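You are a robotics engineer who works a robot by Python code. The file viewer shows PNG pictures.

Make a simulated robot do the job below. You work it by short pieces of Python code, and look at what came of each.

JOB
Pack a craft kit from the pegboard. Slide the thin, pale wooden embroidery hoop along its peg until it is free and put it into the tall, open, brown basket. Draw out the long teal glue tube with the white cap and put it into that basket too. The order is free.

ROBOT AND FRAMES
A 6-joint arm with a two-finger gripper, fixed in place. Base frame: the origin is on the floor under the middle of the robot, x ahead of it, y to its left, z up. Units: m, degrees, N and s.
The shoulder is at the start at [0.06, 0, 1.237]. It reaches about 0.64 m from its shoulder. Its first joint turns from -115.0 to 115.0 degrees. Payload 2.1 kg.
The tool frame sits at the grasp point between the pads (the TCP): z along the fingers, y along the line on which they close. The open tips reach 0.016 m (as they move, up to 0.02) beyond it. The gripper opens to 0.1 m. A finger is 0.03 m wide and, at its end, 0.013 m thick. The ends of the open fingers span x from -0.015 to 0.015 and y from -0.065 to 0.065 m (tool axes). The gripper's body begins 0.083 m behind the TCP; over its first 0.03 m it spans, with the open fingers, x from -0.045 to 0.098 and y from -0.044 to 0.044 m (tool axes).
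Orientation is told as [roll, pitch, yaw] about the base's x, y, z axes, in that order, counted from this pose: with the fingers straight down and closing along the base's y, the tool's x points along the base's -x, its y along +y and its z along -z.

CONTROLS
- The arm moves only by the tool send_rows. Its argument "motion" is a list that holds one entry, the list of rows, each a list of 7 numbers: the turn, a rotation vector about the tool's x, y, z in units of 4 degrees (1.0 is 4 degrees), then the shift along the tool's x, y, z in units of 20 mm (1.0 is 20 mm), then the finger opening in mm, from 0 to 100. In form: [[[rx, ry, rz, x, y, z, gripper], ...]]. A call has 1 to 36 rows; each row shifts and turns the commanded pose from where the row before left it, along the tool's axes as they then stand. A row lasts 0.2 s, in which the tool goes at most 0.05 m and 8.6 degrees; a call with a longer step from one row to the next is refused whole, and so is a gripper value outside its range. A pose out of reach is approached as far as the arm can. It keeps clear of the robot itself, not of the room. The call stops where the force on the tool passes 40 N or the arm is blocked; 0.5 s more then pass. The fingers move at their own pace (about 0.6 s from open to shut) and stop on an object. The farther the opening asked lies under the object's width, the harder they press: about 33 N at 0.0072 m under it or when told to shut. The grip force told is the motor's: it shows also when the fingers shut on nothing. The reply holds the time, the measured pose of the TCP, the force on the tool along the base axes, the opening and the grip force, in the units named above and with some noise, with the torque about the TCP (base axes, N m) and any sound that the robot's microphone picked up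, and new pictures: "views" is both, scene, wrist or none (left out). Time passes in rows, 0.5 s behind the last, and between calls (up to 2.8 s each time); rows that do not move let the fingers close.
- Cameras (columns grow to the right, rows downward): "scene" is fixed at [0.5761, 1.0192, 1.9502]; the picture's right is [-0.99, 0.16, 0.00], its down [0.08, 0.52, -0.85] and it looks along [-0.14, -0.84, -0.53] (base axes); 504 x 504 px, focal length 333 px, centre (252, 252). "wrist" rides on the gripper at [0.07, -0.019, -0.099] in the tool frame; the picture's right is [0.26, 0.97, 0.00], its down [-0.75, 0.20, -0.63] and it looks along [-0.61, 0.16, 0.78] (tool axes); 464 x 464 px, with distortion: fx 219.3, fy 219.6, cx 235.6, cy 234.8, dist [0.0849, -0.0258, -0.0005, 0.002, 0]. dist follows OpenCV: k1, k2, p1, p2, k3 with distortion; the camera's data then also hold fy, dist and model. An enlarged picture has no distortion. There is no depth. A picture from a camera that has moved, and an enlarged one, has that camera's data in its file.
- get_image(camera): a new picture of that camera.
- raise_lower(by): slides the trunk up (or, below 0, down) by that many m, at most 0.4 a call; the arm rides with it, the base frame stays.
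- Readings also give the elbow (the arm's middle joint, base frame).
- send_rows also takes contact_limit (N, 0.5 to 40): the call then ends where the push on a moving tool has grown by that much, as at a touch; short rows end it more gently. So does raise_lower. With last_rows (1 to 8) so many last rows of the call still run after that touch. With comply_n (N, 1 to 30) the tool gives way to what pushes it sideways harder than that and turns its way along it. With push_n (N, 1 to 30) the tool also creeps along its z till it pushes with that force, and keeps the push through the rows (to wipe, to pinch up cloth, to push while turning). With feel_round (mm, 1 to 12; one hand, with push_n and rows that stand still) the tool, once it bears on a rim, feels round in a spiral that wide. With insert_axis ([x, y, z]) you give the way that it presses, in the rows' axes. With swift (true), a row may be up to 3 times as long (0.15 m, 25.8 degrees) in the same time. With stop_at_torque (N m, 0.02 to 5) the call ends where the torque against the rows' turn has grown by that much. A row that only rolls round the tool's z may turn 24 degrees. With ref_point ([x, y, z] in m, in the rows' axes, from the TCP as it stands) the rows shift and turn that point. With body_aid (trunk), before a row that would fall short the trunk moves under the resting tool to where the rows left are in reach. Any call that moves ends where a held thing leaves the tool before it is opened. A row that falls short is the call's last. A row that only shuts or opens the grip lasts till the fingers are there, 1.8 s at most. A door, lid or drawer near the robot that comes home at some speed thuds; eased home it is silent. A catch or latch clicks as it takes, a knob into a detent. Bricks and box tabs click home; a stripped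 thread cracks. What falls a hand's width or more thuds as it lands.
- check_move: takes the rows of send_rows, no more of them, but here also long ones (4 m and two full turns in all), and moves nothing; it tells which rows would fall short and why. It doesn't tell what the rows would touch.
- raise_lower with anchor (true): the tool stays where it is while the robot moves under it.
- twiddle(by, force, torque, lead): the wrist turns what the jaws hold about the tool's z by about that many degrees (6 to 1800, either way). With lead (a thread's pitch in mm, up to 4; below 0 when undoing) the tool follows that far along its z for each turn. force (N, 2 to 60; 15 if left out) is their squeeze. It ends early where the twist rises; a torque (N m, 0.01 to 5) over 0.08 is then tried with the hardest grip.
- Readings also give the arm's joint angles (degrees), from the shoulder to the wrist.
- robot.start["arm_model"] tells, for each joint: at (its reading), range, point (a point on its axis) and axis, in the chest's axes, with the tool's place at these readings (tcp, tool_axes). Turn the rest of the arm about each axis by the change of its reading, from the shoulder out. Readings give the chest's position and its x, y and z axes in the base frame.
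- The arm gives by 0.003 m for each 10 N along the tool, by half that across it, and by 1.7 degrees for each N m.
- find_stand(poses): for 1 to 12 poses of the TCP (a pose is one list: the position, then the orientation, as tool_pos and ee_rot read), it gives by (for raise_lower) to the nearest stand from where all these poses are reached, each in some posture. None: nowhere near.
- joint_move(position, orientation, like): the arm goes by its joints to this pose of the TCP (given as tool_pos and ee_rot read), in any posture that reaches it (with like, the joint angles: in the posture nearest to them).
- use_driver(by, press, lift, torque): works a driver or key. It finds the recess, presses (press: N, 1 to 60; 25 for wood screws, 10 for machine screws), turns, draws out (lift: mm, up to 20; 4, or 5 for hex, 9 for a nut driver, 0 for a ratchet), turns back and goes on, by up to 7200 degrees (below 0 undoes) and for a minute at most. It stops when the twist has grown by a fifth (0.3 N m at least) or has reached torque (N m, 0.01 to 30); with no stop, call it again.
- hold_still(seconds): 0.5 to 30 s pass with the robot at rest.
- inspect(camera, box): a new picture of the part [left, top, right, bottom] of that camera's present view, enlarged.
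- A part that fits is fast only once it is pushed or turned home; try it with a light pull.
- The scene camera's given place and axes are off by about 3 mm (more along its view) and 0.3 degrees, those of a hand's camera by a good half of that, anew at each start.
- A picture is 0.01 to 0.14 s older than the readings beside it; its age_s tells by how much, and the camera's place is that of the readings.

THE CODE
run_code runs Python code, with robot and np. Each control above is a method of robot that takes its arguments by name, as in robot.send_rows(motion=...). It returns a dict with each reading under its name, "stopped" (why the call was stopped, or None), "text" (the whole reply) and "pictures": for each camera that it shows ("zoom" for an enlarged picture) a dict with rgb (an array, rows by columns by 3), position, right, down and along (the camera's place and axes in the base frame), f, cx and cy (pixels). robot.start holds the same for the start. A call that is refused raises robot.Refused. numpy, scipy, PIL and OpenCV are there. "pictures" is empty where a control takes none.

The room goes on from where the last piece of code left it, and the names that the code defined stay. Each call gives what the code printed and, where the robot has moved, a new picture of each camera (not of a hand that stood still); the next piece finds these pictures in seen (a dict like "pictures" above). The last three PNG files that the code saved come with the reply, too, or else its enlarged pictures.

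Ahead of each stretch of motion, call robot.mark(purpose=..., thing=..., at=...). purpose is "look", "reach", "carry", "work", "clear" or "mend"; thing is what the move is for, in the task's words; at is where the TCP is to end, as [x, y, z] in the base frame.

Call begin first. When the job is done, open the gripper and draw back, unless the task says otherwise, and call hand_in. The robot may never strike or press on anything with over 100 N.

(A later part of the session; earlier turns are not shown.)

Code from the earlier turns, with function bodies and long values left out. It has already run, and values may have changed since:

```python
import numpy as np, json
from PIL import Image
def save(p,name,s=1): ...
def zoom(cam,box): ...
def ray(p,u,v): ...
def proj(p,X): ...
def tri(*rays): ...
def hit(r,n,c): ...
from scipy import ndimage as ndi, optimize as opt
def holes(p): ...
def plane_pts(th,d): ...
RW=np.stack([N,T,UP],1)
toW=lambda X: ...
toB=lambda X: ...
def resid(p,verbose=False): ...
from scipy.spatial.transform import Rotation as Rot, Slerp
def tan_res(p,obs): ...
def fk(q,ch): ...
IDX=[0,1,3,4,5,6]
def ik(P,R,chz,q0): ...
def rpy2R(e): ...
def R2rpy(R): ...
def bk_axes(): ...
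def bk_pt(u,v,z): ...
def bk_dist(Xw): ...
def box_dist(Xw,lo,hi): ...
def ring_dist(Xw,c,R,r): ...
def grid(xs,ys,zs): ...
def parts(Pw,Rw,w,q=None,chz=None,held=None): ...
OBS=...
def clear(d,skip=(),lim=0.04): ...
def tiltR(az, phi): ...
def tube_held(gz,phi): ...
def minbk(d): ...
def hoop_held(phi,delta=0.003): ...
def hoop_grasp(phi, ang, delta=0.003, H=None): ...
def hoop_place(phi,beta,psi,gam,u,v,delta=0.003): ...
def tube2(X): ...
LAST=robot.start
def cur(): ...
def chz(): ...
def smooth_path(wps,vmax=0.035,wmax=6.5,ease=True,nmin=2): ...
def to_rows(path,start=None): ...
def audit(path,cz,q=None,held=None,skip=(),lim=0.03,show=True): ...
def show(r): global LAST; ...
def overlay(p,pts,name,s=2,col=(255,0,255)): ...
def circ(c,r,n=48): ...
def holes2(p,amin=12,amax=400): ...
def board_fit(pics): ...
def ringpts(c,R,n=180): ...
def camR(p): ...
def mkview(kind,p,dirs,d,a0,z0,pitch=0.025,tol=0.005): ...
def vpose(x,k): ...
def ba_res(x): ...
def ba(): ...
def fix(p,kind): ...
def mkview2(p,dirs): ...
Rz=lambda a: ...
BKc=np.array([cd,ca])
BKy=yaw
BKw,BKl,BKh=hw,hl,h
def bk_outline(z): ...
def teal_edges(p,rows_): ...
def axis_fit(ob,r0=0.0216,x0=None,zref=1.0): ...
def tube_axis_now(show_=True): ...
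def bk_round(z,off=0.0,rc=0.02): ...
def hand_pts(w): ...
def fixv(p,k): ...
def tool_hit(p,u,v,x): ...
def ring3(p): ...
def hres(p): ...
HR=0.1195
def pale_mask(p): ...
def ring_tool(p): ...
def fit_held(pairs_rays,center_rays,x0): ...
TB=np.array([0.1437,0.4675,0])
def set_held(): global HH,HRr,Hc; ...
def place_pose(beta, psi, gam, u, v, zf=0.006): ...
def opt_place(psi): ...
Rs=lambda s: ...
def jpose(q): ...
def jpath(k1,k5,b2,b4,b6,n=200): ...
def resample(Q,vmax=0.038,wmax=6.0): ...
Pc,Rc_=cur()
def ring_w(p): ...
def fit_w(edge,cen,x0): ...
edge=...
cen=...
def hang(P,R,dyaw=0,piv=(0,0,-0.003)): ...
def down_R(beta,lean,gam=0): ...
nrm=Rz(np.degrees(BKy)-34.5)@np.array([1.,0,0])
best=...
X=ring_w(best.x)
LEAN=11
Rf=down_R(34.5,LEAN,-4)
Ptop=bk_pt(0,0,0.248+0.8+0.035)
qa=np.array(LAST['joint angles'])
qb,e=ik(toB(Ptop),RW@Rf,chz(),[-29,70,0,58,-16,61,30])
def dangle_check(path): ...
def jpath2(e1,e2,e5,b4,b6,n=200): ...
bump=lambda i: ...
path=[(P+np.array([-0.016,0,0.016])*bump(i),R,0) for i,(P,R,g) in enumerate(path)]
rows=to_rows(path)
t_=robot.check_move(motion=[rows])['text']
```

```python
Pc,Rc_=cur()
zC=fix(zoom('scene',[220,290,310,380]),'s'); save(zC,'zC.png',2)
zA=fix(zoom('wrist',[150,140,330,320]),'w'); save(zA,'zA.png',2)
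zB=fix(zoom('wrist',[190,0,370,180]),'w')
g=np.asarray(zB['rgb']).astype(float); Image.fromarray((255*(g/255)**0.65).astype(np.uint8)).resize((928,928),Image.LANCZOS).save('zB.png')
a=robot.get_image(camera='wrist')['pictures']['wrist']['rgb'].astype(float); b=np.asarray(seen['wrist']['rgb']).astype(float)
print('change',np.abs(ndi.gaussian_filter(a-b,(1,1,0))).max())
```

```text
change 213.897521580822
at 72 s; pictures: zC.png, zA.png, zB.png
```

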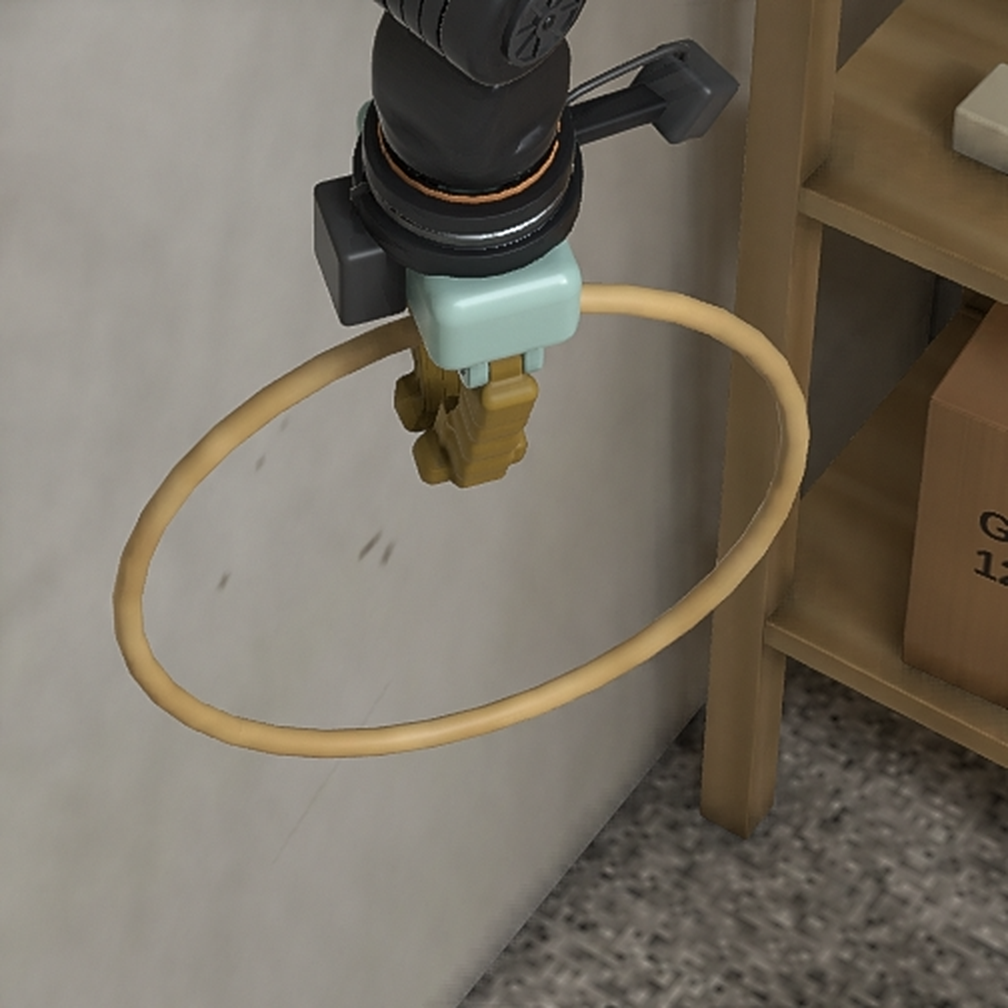

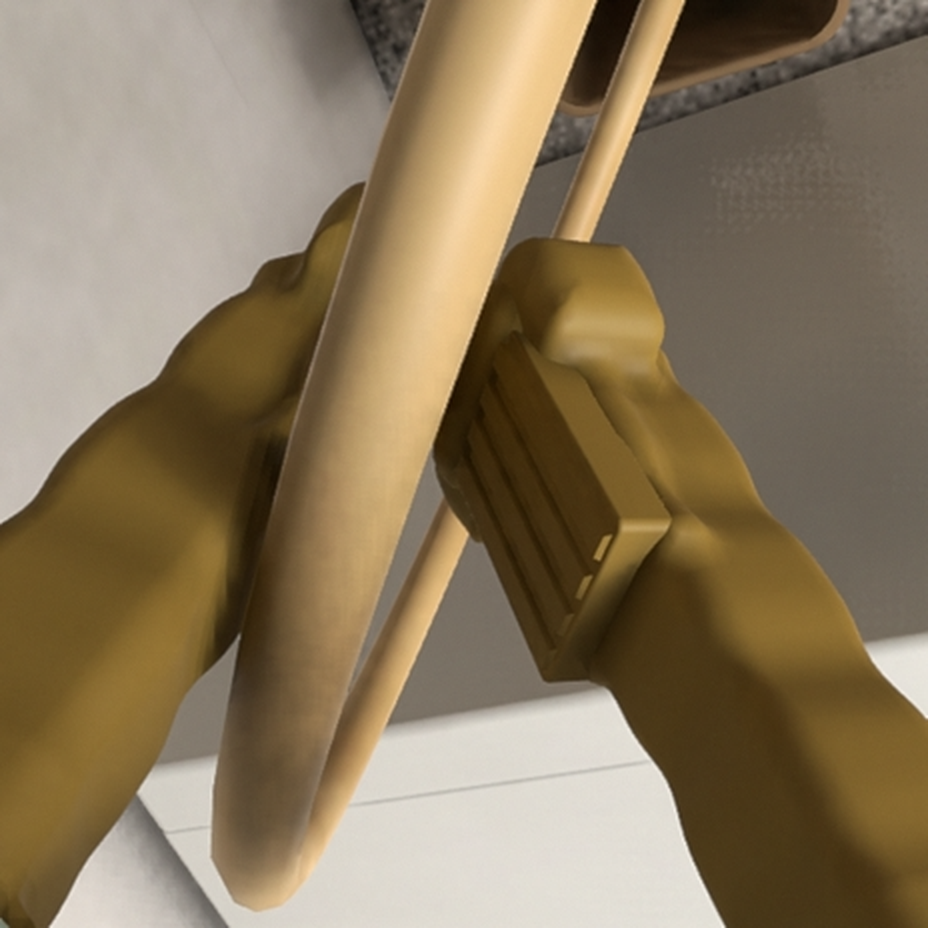

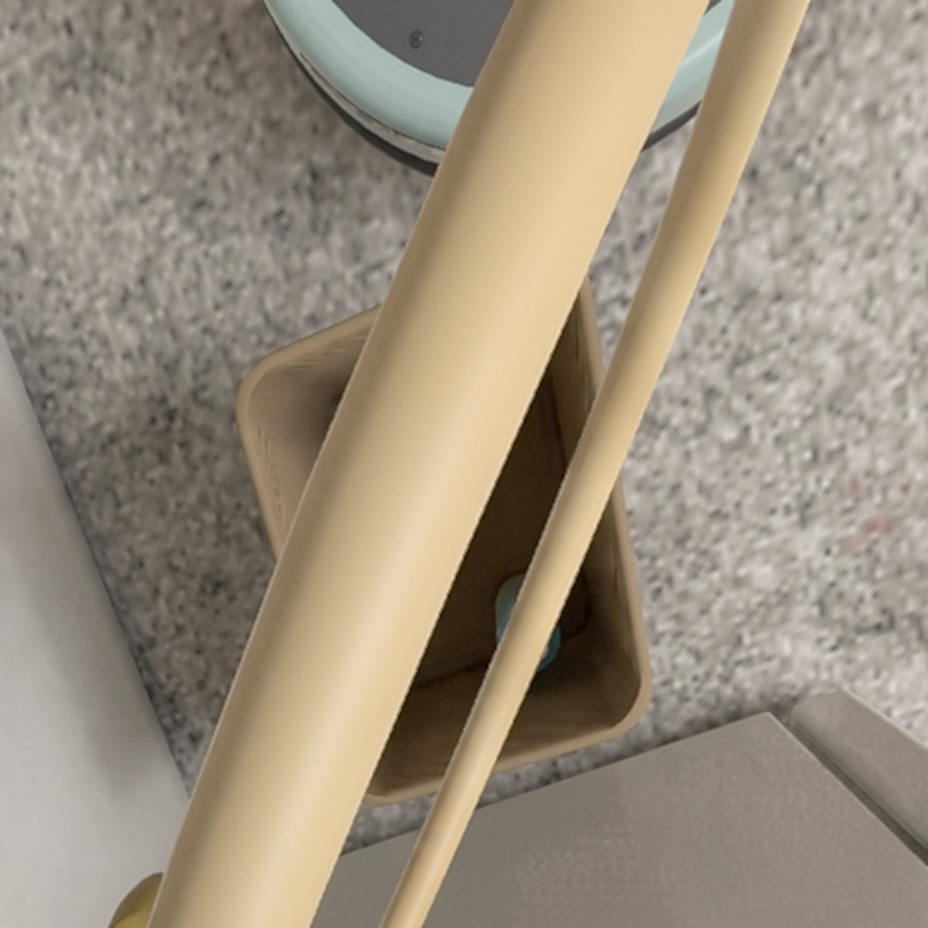

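```python
ims=[]
for i in range(6):
    r=robot.get_image(camera='wrist'); ims.append(np.asarray(r['pictures']['wrist']['rgb'])[:330,150:400]); print(r.get('t'),r['text'][:60].replace('\n',' '))
Image.fromarray(np.concatenate(ims,1).astype(np.uint8)).save('seq.png')
```

```text
None taken
None taken
None taken
None taken
None taken
None taken
at 76 s; pictures: seq.png
```

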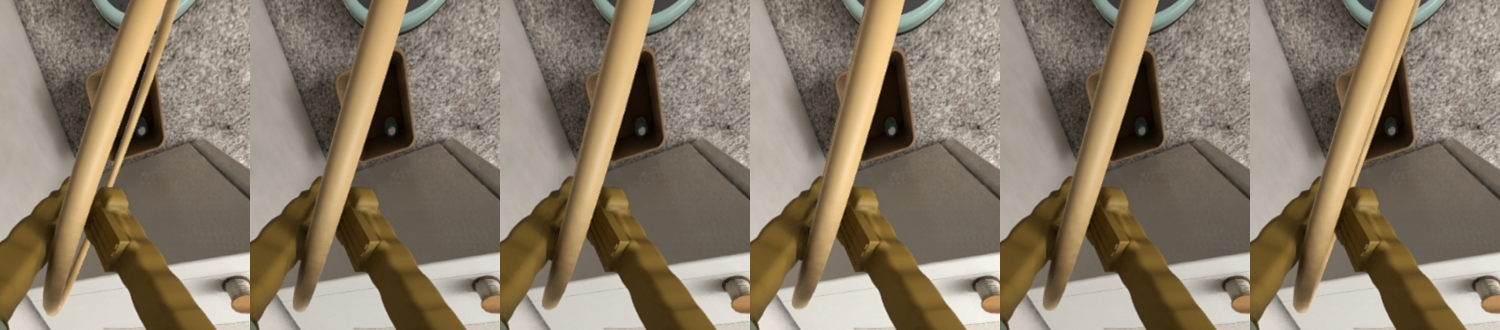

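```python
show(robot.hold_still(seconds=6))
ims=[]; WP=[]
for i in range(6):
    r=robot.get_image(camera='wrist'); WP.append(r['pictures']['wrist']); ims.append(np.asarray(WP[-1]['rgb'])[:330,150:400])
Image.fromarray(np.concatenate(ims,1).astype(np.uint8)).save('seq.png')
zC=fix(zoom('scene',[220,290,310,380]),'s'); save(zC,'zC.png',2)
zA=fix(zoom('wrist',[130,40,410,320]),'w'); save(zA,'zA.png',2)
```

```text
stopped: None | W pos [0.178  0.3863 1.0839] | F [0.2, -0.1, -0.5] M [0.0, 0.04, -0.03] | grip 0.0001 30.9 | q [-29.2, 71.3, 0.0, 55.4, -10.5, 61.2, 27.3] | chest 1.3533
['mean force: [-0.02, 0.02, -0.51]']
at 86 s; pictures: scene, wrist, seq.png, zC.png, zA.png
```

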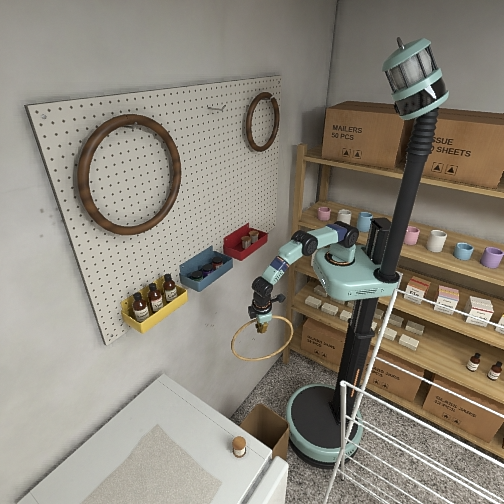

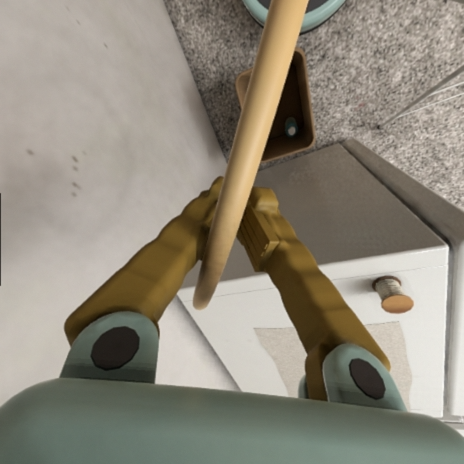

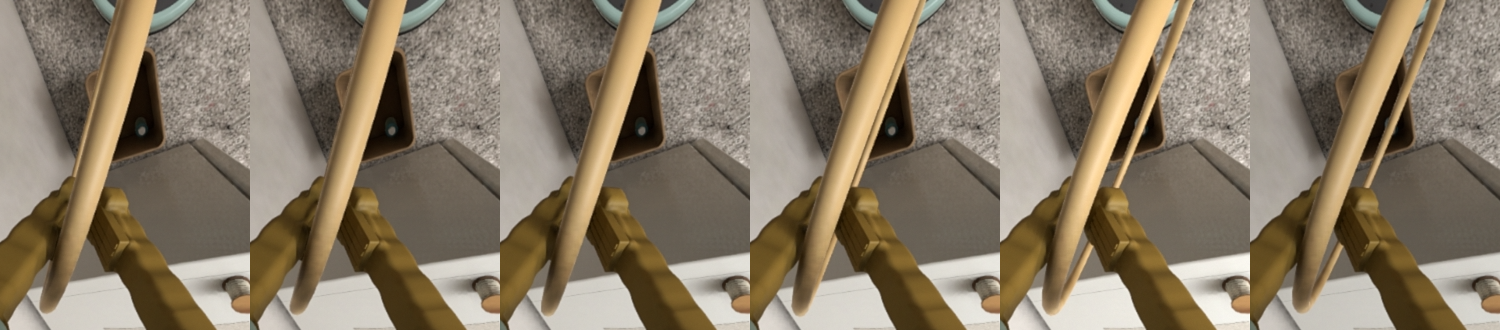

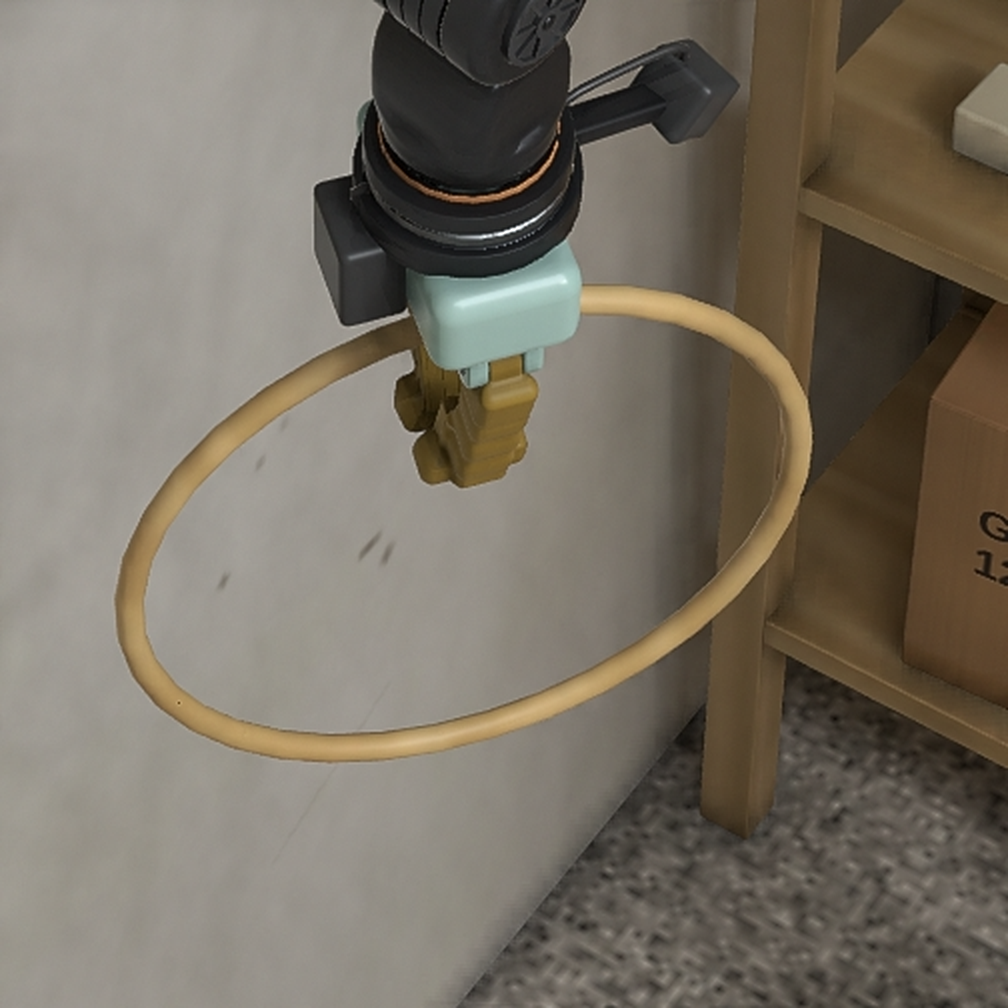

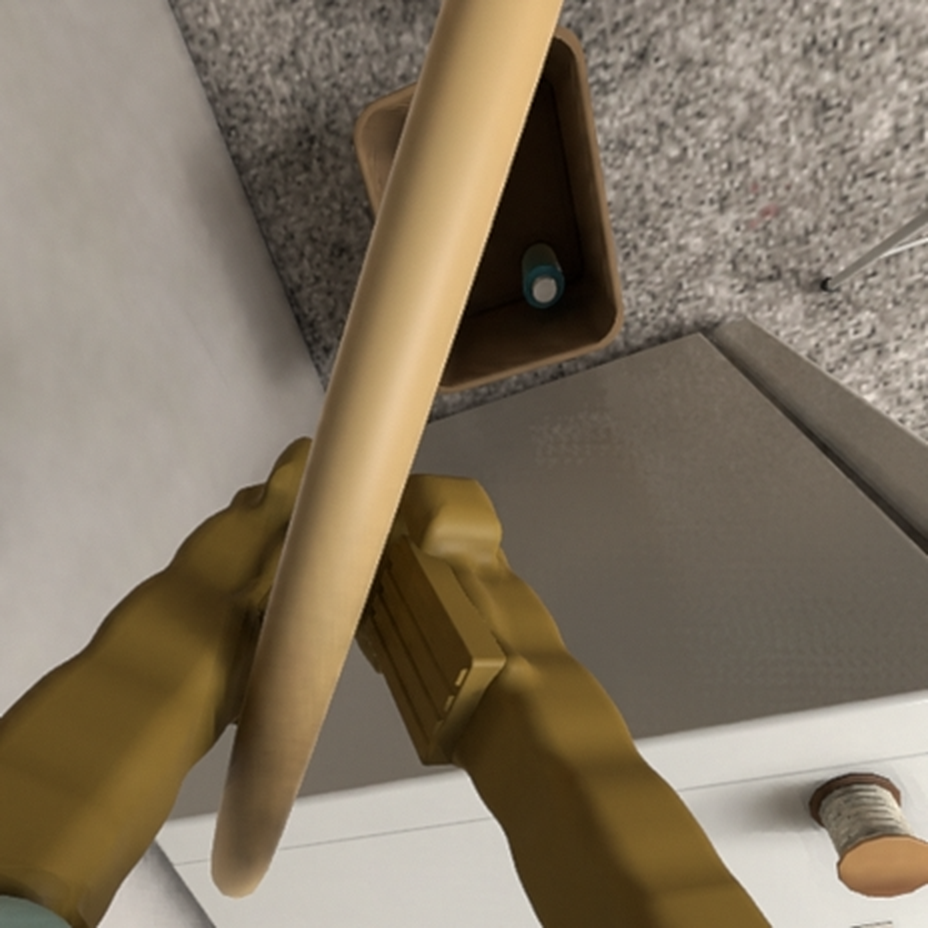

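```python
Pc,Rc_=cur()
def hoop_edges(p,vmax=None,nmax=120):
    rgb=np.asarray(p['rgb']).astype(float); R_,G_,B_=rgb[...,0],rgb[...,1],rgb[...,2]
    m=(R_-B_>38)&(R_>135)&(B_>0.40*R_)&(G_>0.72*R_)
    m=ndi.binary_opening(m,iterations=1); lab,n=ndi.label(m); sz=ndi.sum(m,lab,range(1,n+1))
    m=np.isin(lab,1+np.nonzero(sz>0.08*sz.max())[0])
    e=m&~ndi.binary_erosion(m,border_value=1); y,x=np.nonzero(e)
    if vmax: k=y<vmax; y,x=y[k],x[k]
    k=np.random.default_rng(0).choice(len(x),min(nmax,len(x)),replace=False)
    rs=[ray(p,u+.5,v+.5) for u,v in zip(x[k],y[k])]
    return toW(rs[0][0]),toW(np.array([r[1] for r in rs]))
al2=np.linspace(0,2*np.pi,720,endpoint=False)
def swing_ring(top,az,thk):
    Rr=Rz(np.degrees(az))@Rot.from_rotvec([thk,0,0]).as_matrix()
    return top+HR*np.c_[np.cos(al2),0*al2,np.sin(al2)-1]@Rr.T
pics=[fix(p,'w') for p in WP]+[zA,zC]
E=[hoop_edges(p,vmax=185 if i<6 else (220 if i==6 else None)) for i,p in enumerate(pics)]
def f(x):
    r=[]
    for k,(o,D) in enumerate(E):
        X=swing_ring(x[:3],x[3],x[4+k])-o
        d2=(X**2).sum(1)[None]-(D@X.T)**2
        r.append((np.sqrt(np.maximum(d2.min(1),0))-0.0045)/0.0007)
    return np.concatenate(r)
az0=np.arctan2(Rc_[1,0],Rc_[0,0]); top0=Pc+Rc_@np.array([0,-0.014,-0.03])
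bs=None
for sg in (1,-1):
    s=opt.least_squares(f,np.r_[top0,az0,sg*np.radians([-7,-3,-3,1,7,7,-3,-3])],loss='soft_l1',x_scale=[.001]*3+[.01]*9)
    print(s.cost,s.x[:3],np.degrees(s.x[3:]).round(1))
    if bs is None or s.cost<bs.cost: bs=s
print('tool x az',np.degrees(az0),'pivot in tool',Rc_.T@(bs.x[:3]-Pc))
overlay(zC,swing_ring(bs.x[:3],bs.x[3],bs.x[11])[::4],'zC.png')
overlay(pics[5],swing_ring(bs.x[:3],bs.x[3],bs.x[9])[::4],'w5.png')
overlay(zA,np.r_[bk_round(BKh),circ([*TB[:2],0.278],0.012,20),circ([*TB[:2],0.006],0.0216,20)],'zA.png')
```

```text
812.9102948263536 [0.1718 0.3756 1.1188] [-128.3    3.6    3.6    1.6   -4.4  -12.1   -8.3    3.4    8.5]
808.0263324826326 [0.1717 0.376  1.1187] [-128.7    8.4    8.3    4.3    0.    -4.2   -4.7    5.4    8.6]
tool x az -127.92999999999998 pivot in tool [ 0.014  -0.008  -0.0331]
at 86 s; pictures: zC.png, w5.png, zA.png
```

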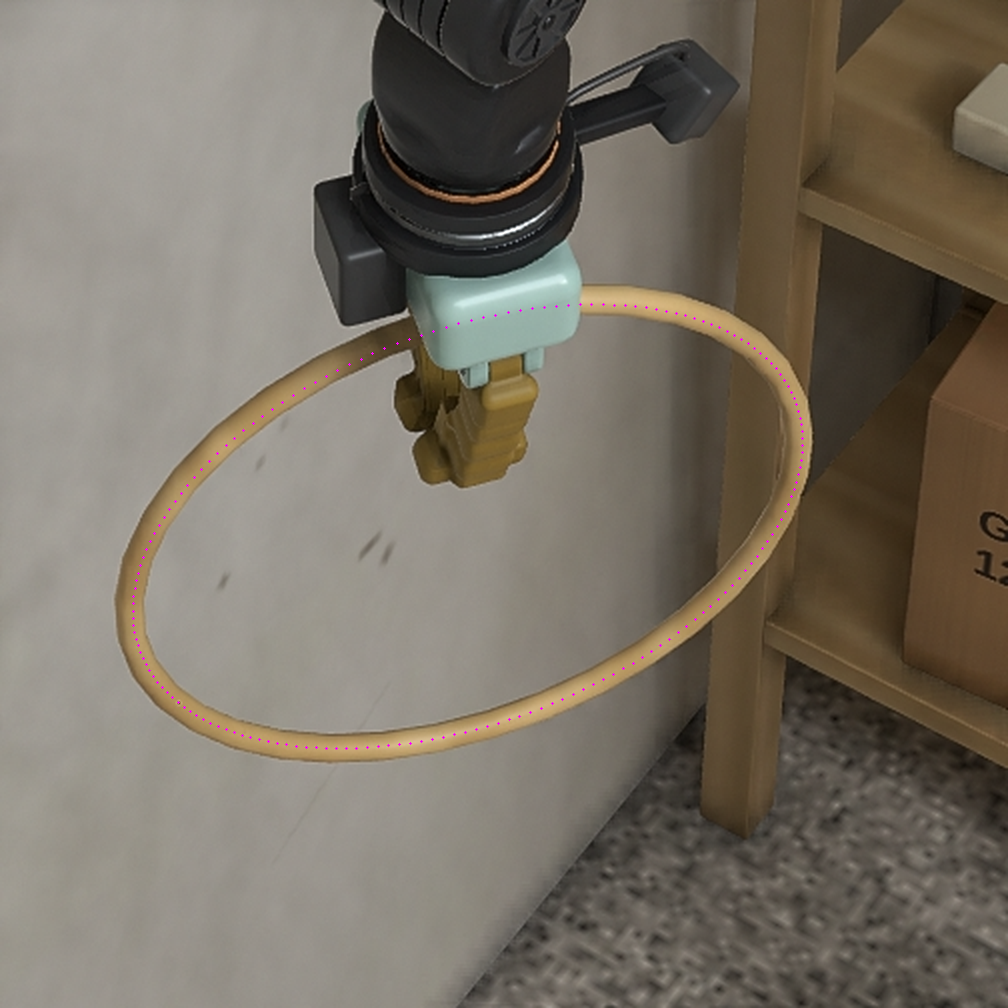

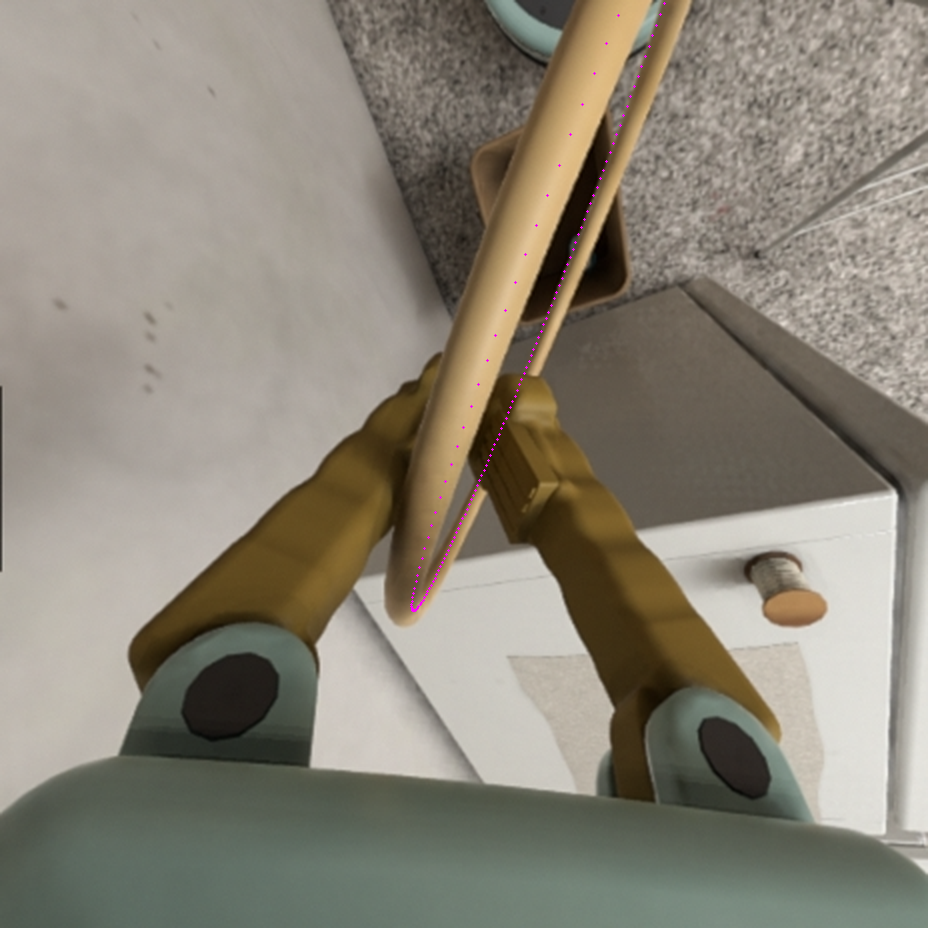

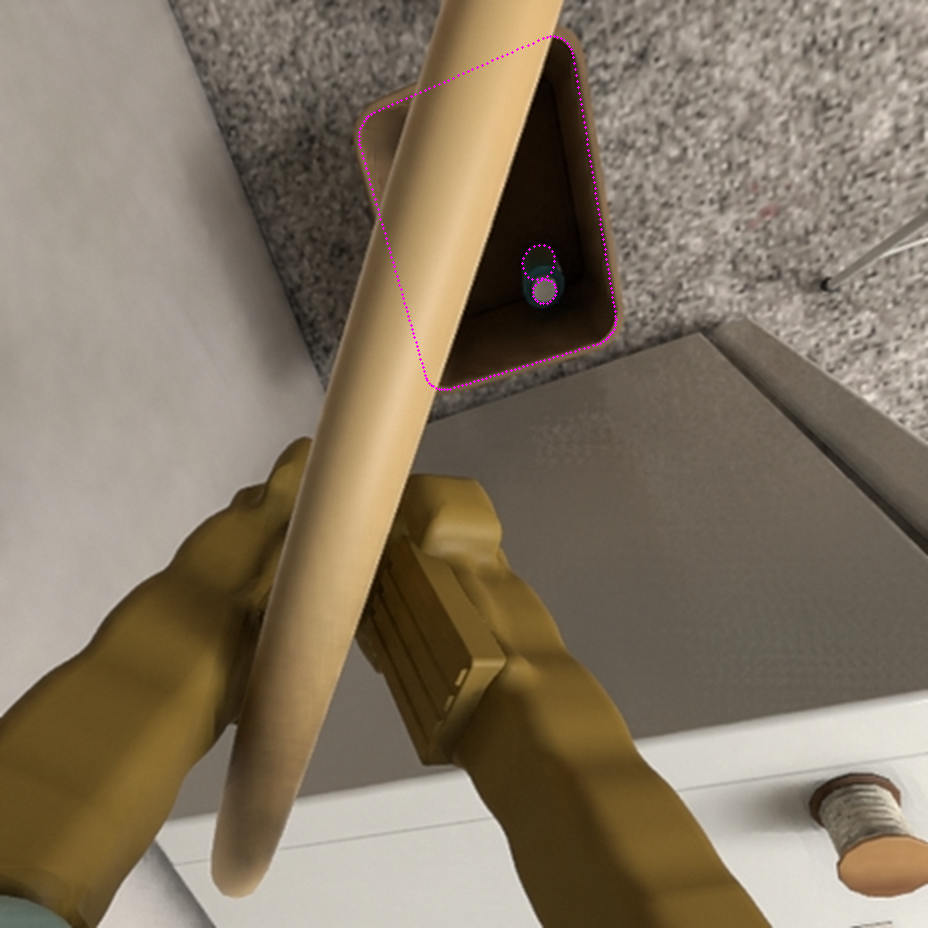

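```python
PIV=Rc_.T@(bs.x[:3]-Pc); print(PIV)
def tube3(X):
    r=np.hypot(X[:,0]-TB[0],X[:,1]-TB[1])
    return np.minimum(np.hypot(np.maximum(r-0.0216,0),np.maximum(X[:,2]-0.248,0)),np.hypot(np.maximum(r-0.012,0),np.maximum(X[:,2]-0.28,0)))
OBS['tube']=tube3
_hp=hand_pts
def hand_pts(w):
    d=_hp(w)
    d['body']=np.r_[grid(np.linspace(-0.022,0.022,5),np.linspace(-0.044,0.044,7),[-0.083,-0.113]),grid([-0.045,-0.033],[-0.02,0,0.02],[-0.083,-0.125])]
    d['cam']=grid([0.06,0.098],[-0.038,-0.003],[-0.09,-0.125])
    return d
def sway_clear(top,az,amp=8.5):
    w={}
    for t_ in (-amp,0,amp):
        for dz in (0,0.1,0.2,0.28):
            X=swing_ring(top+[0,0,dz],az,np.radians(t_))
            for k in ('basket','tube'): w[k]=min(w.get(k,9),round(float((OBS[k](X)-0.0047).min()),4))
    return w
for lean in (11,8,5):
  for gam in (-4,-2):
    R=down_R(34.5,lean,gam); top=bk_pt(0,0,0.25); P=top-R@PIV
    out=[]
    for off,dz,w in ((0,0,0.0),(0.012,-0.005,0.0),(0.035,-0.008,0.05)):
        PP=P+off*nrm+[0,0,dz]; q,e=ik(toB(PP),RW@R,0.555,[-29,70,0,58,-16,61,30]); out.append((round(e,3),clear(parts(PP,R,w,q,0.555),lim=0.025)))
    print(lean,gam,P,q.round(0)[IDX],out)
for b in (32,33.5,35,36.5):
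    print(b,sway_clear(bk_pt(0,0,0.25),BKy-np.radians(b)-np.pi/2))
```

```text
[ 0.014  -0.008  -0.0331]
11 -4 [0.1807 0.3962 0.2151] [-24.  91.  36. -11.  60.  23.] [(np.float64(0.007), {'tube/fing': 0.012, 'tube/body': 0.007}), (np.float64(0.0), {'tube/fing': 0.02, 'tube/body': 0.015}), (np.float64(0.0), {'basket/fing': 0.015, 'basket/body': 0.019})]
11 -2 [0.1814 0.3972 0.2155] [-24.  88.  44. -12.  54.  24.] [(np.float64(0.0), {'tube/fing': 0.013, 'tube/body': 0.009}), (np.float64(0.0), {'tube/fing': 0.02, 'tube/body': 0.015}), (np.float64(0.0), {'basket/fing': 0.015, 'basket/body': 0.021, 'basket/cam': 0.024})]
8 -4 [0.1793 0.3974 0.2152] [-23.  89.  40.  -8.  57.  20.] [(np.float64(0.0), {'tube/fing': 0.013, 'tube/body': 0.011}), (np.float64(0.0), {'tube/fing': 0.021, 'tube/body': 0.017}), (np.float64(0.0), {'basket/fing': 0.017, 'basket/body': 0.017, 'basket/cam': 0.024})]
8 -2 [0.1799 0.3983 0.2156] [-23.  86.  47.  -9.  51.  21.] [(np.float64(0.0), {'tube/fing': 0.014, 'tube/body': 0.012}), (np.float64(0.0), {'tube/fing': 0.021, 'tube/body': 0.018}), (np.float64(0.0), {'basket/fing': 0.016, 'basket/body': 0.018, 'basket/cam': 0.023})]
5 -4 [0.1778 0.3985 0.2154] [-21.  87.  43.  -5.  54.  17.] [(np.float64(0.0), {'tube/fing': 0.013, 'tube/body': 0.014}), (np.float64(0.0), {'tube/fing': 0.022, 'tube/body': 0.02}), (np.float64(0.0), {'basket/fing': 0.019, 'basket/body': 0.015, 'basket/cam': 0.023})]
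5 -2 [0.1785 0.3994 0.2159] [-22.  84.  50.  -6.  49.  18.] [(np.float64(0.0), {'tube/fing': 0.014, 'tube/body': 0.016}), (np.float64(0.0), {'tube/fing': 0.023, 'tube/body': 0.021}), (np.float64(0.0), {'basket/fing': 0.018, 'basket/body': 0.016, 'basket/cam': 0.021})]
32 {'basket': 0.0061, 'tube': 0.0118}
33.5 {'basket': 0.0053, 'tube': 0.0129}
35 {'basket': 0.0031, 'tube': 0.014}
36.5 {'basket': 0.0009, 'tube': 0.0151}
at 86 s; pictures: none, as the robot has not moved
```

```python
Rf=down_R(32.7,7,-2); Pf=bk_pt(0,0,0.25)-Rf@PIV; print(Pf)
Pc,Rc_=cur()
Pt=np.r_[Pf[:2],Pf[2]+0.022+0.8]
sl=Slerp([0,1],Rot.from_matrix([Rc_,Rf])); w=np.array([0.5,1,1.3,1.4,1.4,1.3,1,0.5]); ss=np.minimum(np.cumsum(w)/w.sum(),1)
path=[(Pc+(Pt-Pc)*s_,sl(s_).as_matrix(),0) for s_ in ss]
audit(path,chz(),skip=('hoop',))
show(robot.send_rows(motion=[to_rows(path)]))
show(robot.raise_lower(by=-0.40))
ims=[]; WP=[]
for i in range(6):
    r=robot.get_image(camera='wrist'); WP.append(r['pictures']['wrist']); ims.append(np.asarray(WP[-1]['rgb'])[:330,130:380])
Image.fromarray(np.concatenate(ims,1).astype(np.uint8)).save('seq.png')
Pc,Rc_=cur(); top=Pc+Rc_@PIV; print('pivot',top,'want',bk_pt(0,0,0))
zC=fix(zoom('scene',[215,355,315,475]),'s'); overlay(zC,np.r_[swing_ring(top,np.arctan2(Rc_[1,0],Rc_[0,0]),0)[::4],bk_round(BKh)],'zC.png')
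```

```text
[0.1791 0.3988 0.2157]
[[-29, 72, 55, -10, 61, 27], [-29, 73, 54, -10, 60, 26], [-29, 74, 54, -10, 59, 26], [-28, 76, 52, -9, 58, 25], [-28, 77, 51, -9, 57, 24], [-28, 79, 50, -8, 56, 23], [-28, 80, 48, -8, 56, 23], [-28, 81, 48, -7, 56, 22]]
n 8 ik err 0.0 max dq [0.2 1.6 0.  1.4 0.5 1.  0.8] {}
stopped: None | W pos [0.1777 0.3997 1.0359] | F [0.9, -0.6, 0.1] M [-0.01, -0.01, -0.02] | grip 0.0001 28.2 | q [-27.9, 82.5, 0.0, 44.5, -7.0, 57.9, 22.5] | chest 1.3533
["joints allow a turn about the tool's z of: [150.0, -190.0]"]
stopped: None | W pos [0.1776 0.3982 0.6369] | F [-0.1, 0.2, 0.2] M [0.02, 0.01, 0.0] | grip 0.0001 28.3 | q [-27.8, 82.0, 0.0, 45.9, -7.1, 56.6, 22.7] | chest 0.9545
pivot [0.1732 0.3856 0.6712] want [0.1747 0.3861 0.    ]
at 94 s; pictures: scene, wrist, seq.png, zC.png
```

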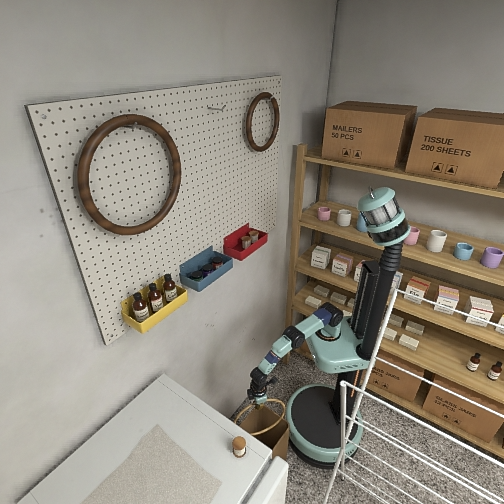

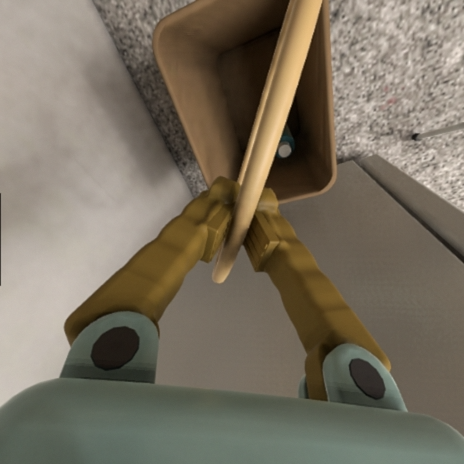

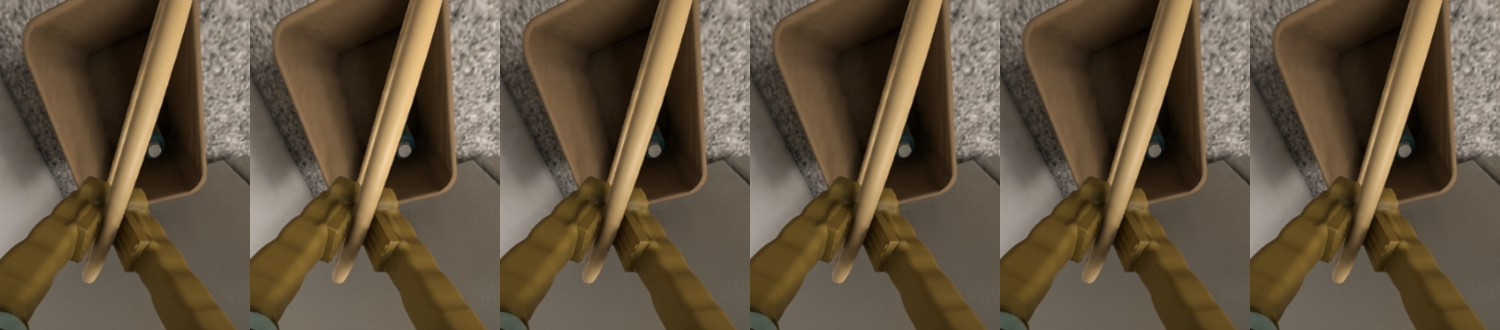

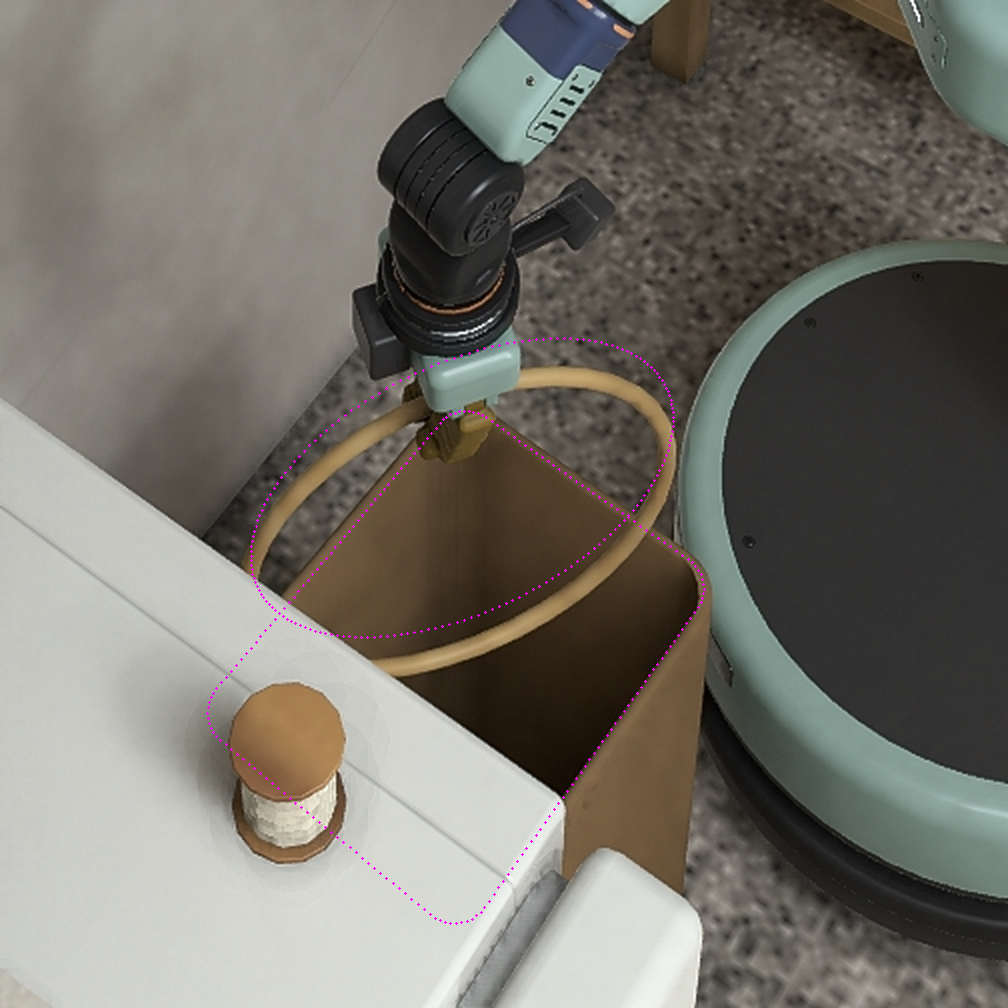

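```python
zA=fix(zoom('wrist',[130,0,430,300]),'w'); save(zA,'zA0.png',2)
zA2=fix(zoom('wrist',[180,150,320,290]),'w')
pics=[zA,zC]
E=[hoop_edges(zA,vmax=270,nmax=150),hoop_edges(zC,nmax=150)]
def f(x):
    r=[]
    for k,(o,D) in enumerate(E):
        X=swing_ring(x[:3],x[3],x[4])-o
        d2=(X**2).sum(1)[None]-(D@X.T)**2
        r.append((np.sqrt(np.maximum(d2.min(1),0))-0.0045)/0.0007)
    return np.concatenate(r)
az0=np.arctan2(Rc_[1,0],Rc_[0,0])
for t0 in (-3,0,3,6):
    s=opt.least_squares(f,np.r_[Pc+Rc_@np.array([0.01,0,-0.005]),az0,np.radians(t0)],loss='cauchy',x_scale=[.001]*3+[.01]*2)
    print(round(s.cost,1),s.x[:3],np.degrees(s.x[3:]).round(1),Rc_.T@(s.x[:3]-Pc))
    if t0==-3 or s.cost<bs.cost: bs=s
X=swing_ring(bs.x[:3],bs.x[3],bs.x[4])
overlay(zA,np.r_[X[::3],bk_round(BKh)],'zA.png'); overlay(zC,X[::4],'zC.png'); overlay(zA2,X[::3],'zA2.png')
print('centre',X.mean(0),'bottom',X[X[:,2].argmin()],'basket centre',BKc)
```

```text
366.3 [0.1728 0.393  0.6497] [-125.6   -2.5] [ 0.0075 -0.0007 -0.0126]
396.2 [0.1616 0.4056 0.6598] [-128.3    2.7] [ 0.0043  0.0144 -0.0247]
382.6 [0.1707 0.3918 0.6481] [-126.     2.3] [ 0.0096  0.0005 -0.011 ]
376.1 [0.1695 0.3881 0.6458] [-127.6    0.6] [ 0.0132 -0.0004 -0.0084]
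centre [0.1686 0.3959 0.5304] bottom [0.1645 0.3989 0.411 ] basket centre [0.1747 0.3861]
at 94 s; pictures: zA.png, zC.png, zA2.png
```

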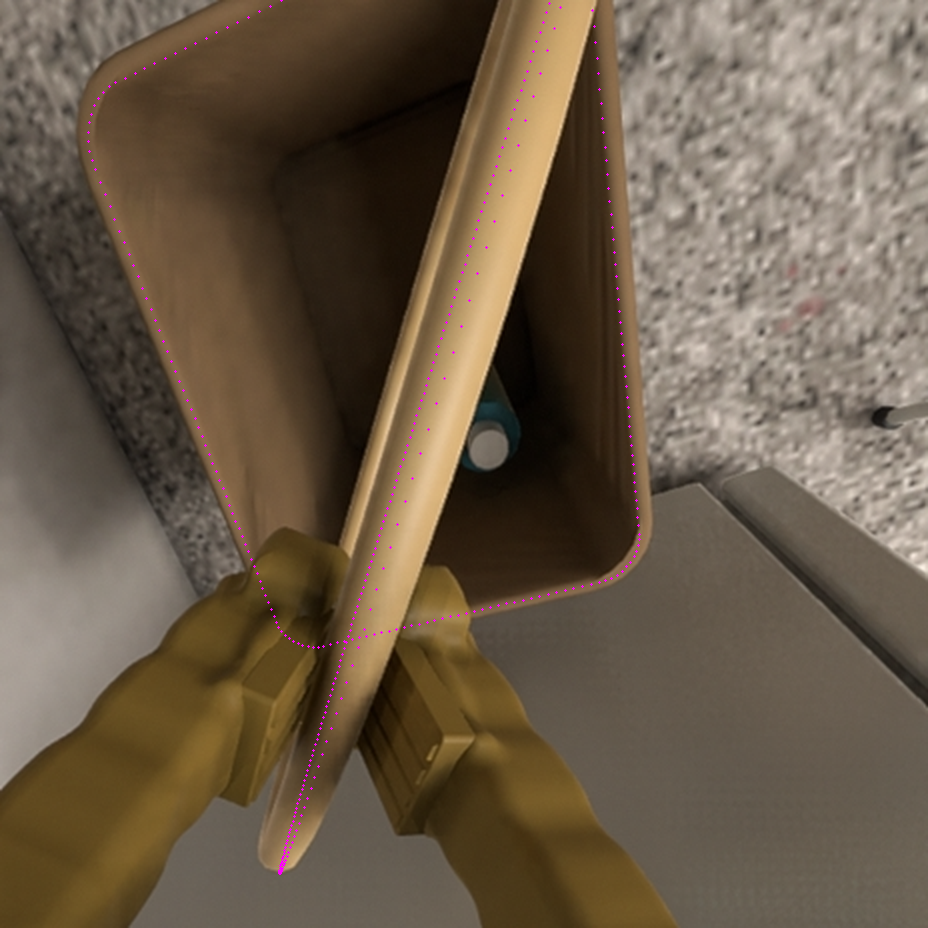

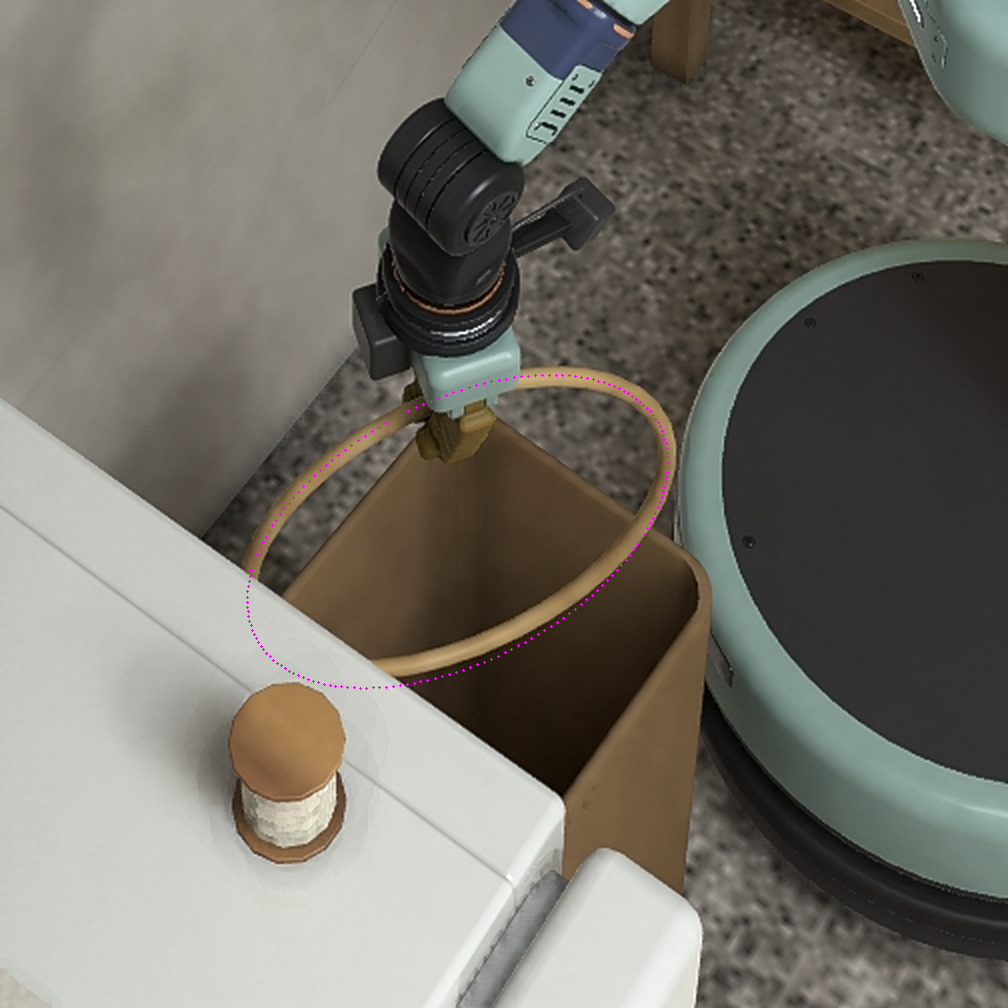

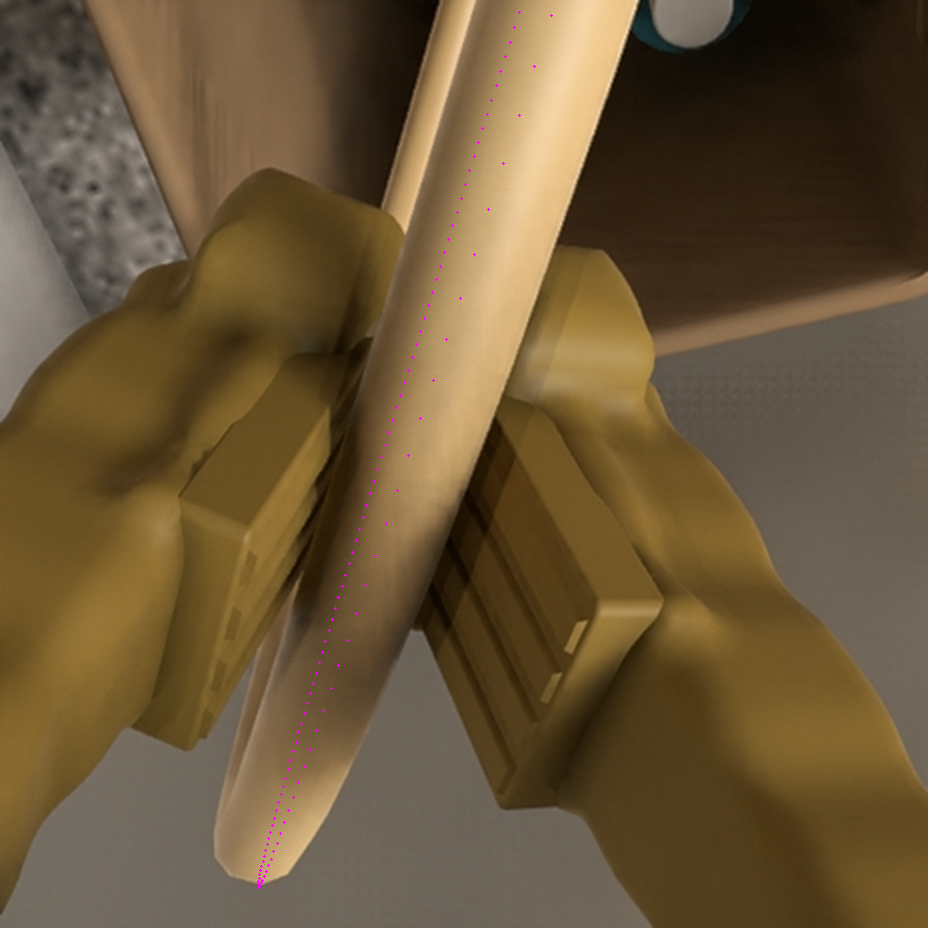

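```python
near=[ray(zA2,u/2,v/2) for u,v in [(475,2),(405,235),(360,400),(300,590),(640,2),(555,245),(495,415),(415,630)]]+[ray(zA,u/2,v/2) for u,v in [(598,2),(500,335)]]
far=[ray(zA2,u/2,v/2) for u,v in [(440,2),(385,205)]]+[ray(zA,u/2,v/2) for u,v in [(498,2),(400,330)]]
anyr=[ray(zA2,255/2,882/2)]
cen=[ray(zC,u/2,v/2) for u,v in [(560,377),(640,401),(667,460),(640,530),(560,610),(480,650),(400,668),(400,417),(320,470),(262,555)]]
up=np.sin(al2)>0.2; lo=np.sin(al2)<0.0
def dmin(X,r): o,d=toW(r[0]),toW(r[1]); return np.linalg.norm(np.cross(X-o,d),axis=1).min()
def f(x):
    X=swing_ring(x[:3],x[3],x[4])
    return np.array([(dmin(X[up],r)-0.0047)/0.0005 for r in near]+[(dmin(X[lo],r)-0.0047)/0.001 for r in far]+[(dmin(X,r)-0.0047)/0.001 for r in anyr]+[dmin(X,r)/0.002 for r in cen])
bs=None
for t0 in (0,2,4,6):
    s=opt.least_squares(f,np.r_[Pc+Rc_@np.array([0.008,0,-0.008]),az0,np.radians(t0)],loss='soft_l1',x_scale=[.001]*3+[.01]*2)
    print(round(s.cost,1),s.x[:3],np.degrees(s.x[3:]).round(1),Rc_.T@(s.x[:3]-Pc))
    if bs is None or s.cost<bs.cost: bs=s
print(bs.fun.round(1))
X=swing_ring(bs.x[:3],bs.x[3],bs.x[4])
overlay(zC,X[::4],'zC.png'); overlay(zA2,X[::3],'zA2.png')
print('centre',X.mean(0),'bottom',X[X[:,2].argmin()],'basket centre',BKc)
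HHn=np.c_[(X[::10]-Pc)@Rc_,np.full(72,0.0047)]
zb_=X[:,2].min()-0.0047
for dz in (0.1,0.25,zb_-0.006):
    audit([(Pc-[0,0,dz],Rc_,0)],chz()-min(dz,0.38),held=HHn,skip=('hoop',),show=False)
print('drop to floor',zb_-0.006)
```

```text
4.7 [0.1704 0.3904 0.6463] [-126.1    0.5] [ 0.0109  0.0001 -0.0091]
21.2 [0.1707 0.3908 0.6453] [-127.1    2.3] [ 0.0103  0.0002 -0.0081]
21.2 [0.1711 0.3913 0.6454] [-127.1    2.3] [ 0.0097  0.0002 -0.0082]
4.7 [0.1704 0.3904 0.6462] [-126.1    0.5] [ 0.0109  0.0001 -0.009 ]
[ 1.   1.   0.3  0.3  0.4  0.2  0.3  0.8  0.4  0.4  0.3 -0.4  0.6  0.7
 -0.   0.1  0.7  0.7  0.1  1.4  1.2  0.4  0.7  0.8  0.9]
centre [0.1712 0.3898 0.5268] bottom [0.1719 0.3892 0.4073] basket centre [0.1747 0.3861]
n 1 ik err 0.0 max dq 0 {'basket/held': 0.015}
n 1 ik err 0.0 max dq 0 {'basket/held': 0.014}
n 1 ik err 0.0 max dq 0 {'basket/held': 0.014, 'tube/fing': 0.023}
drop to floor 0.39659135597278505
at 94 s; pictures: zC.png, zA2.png
```

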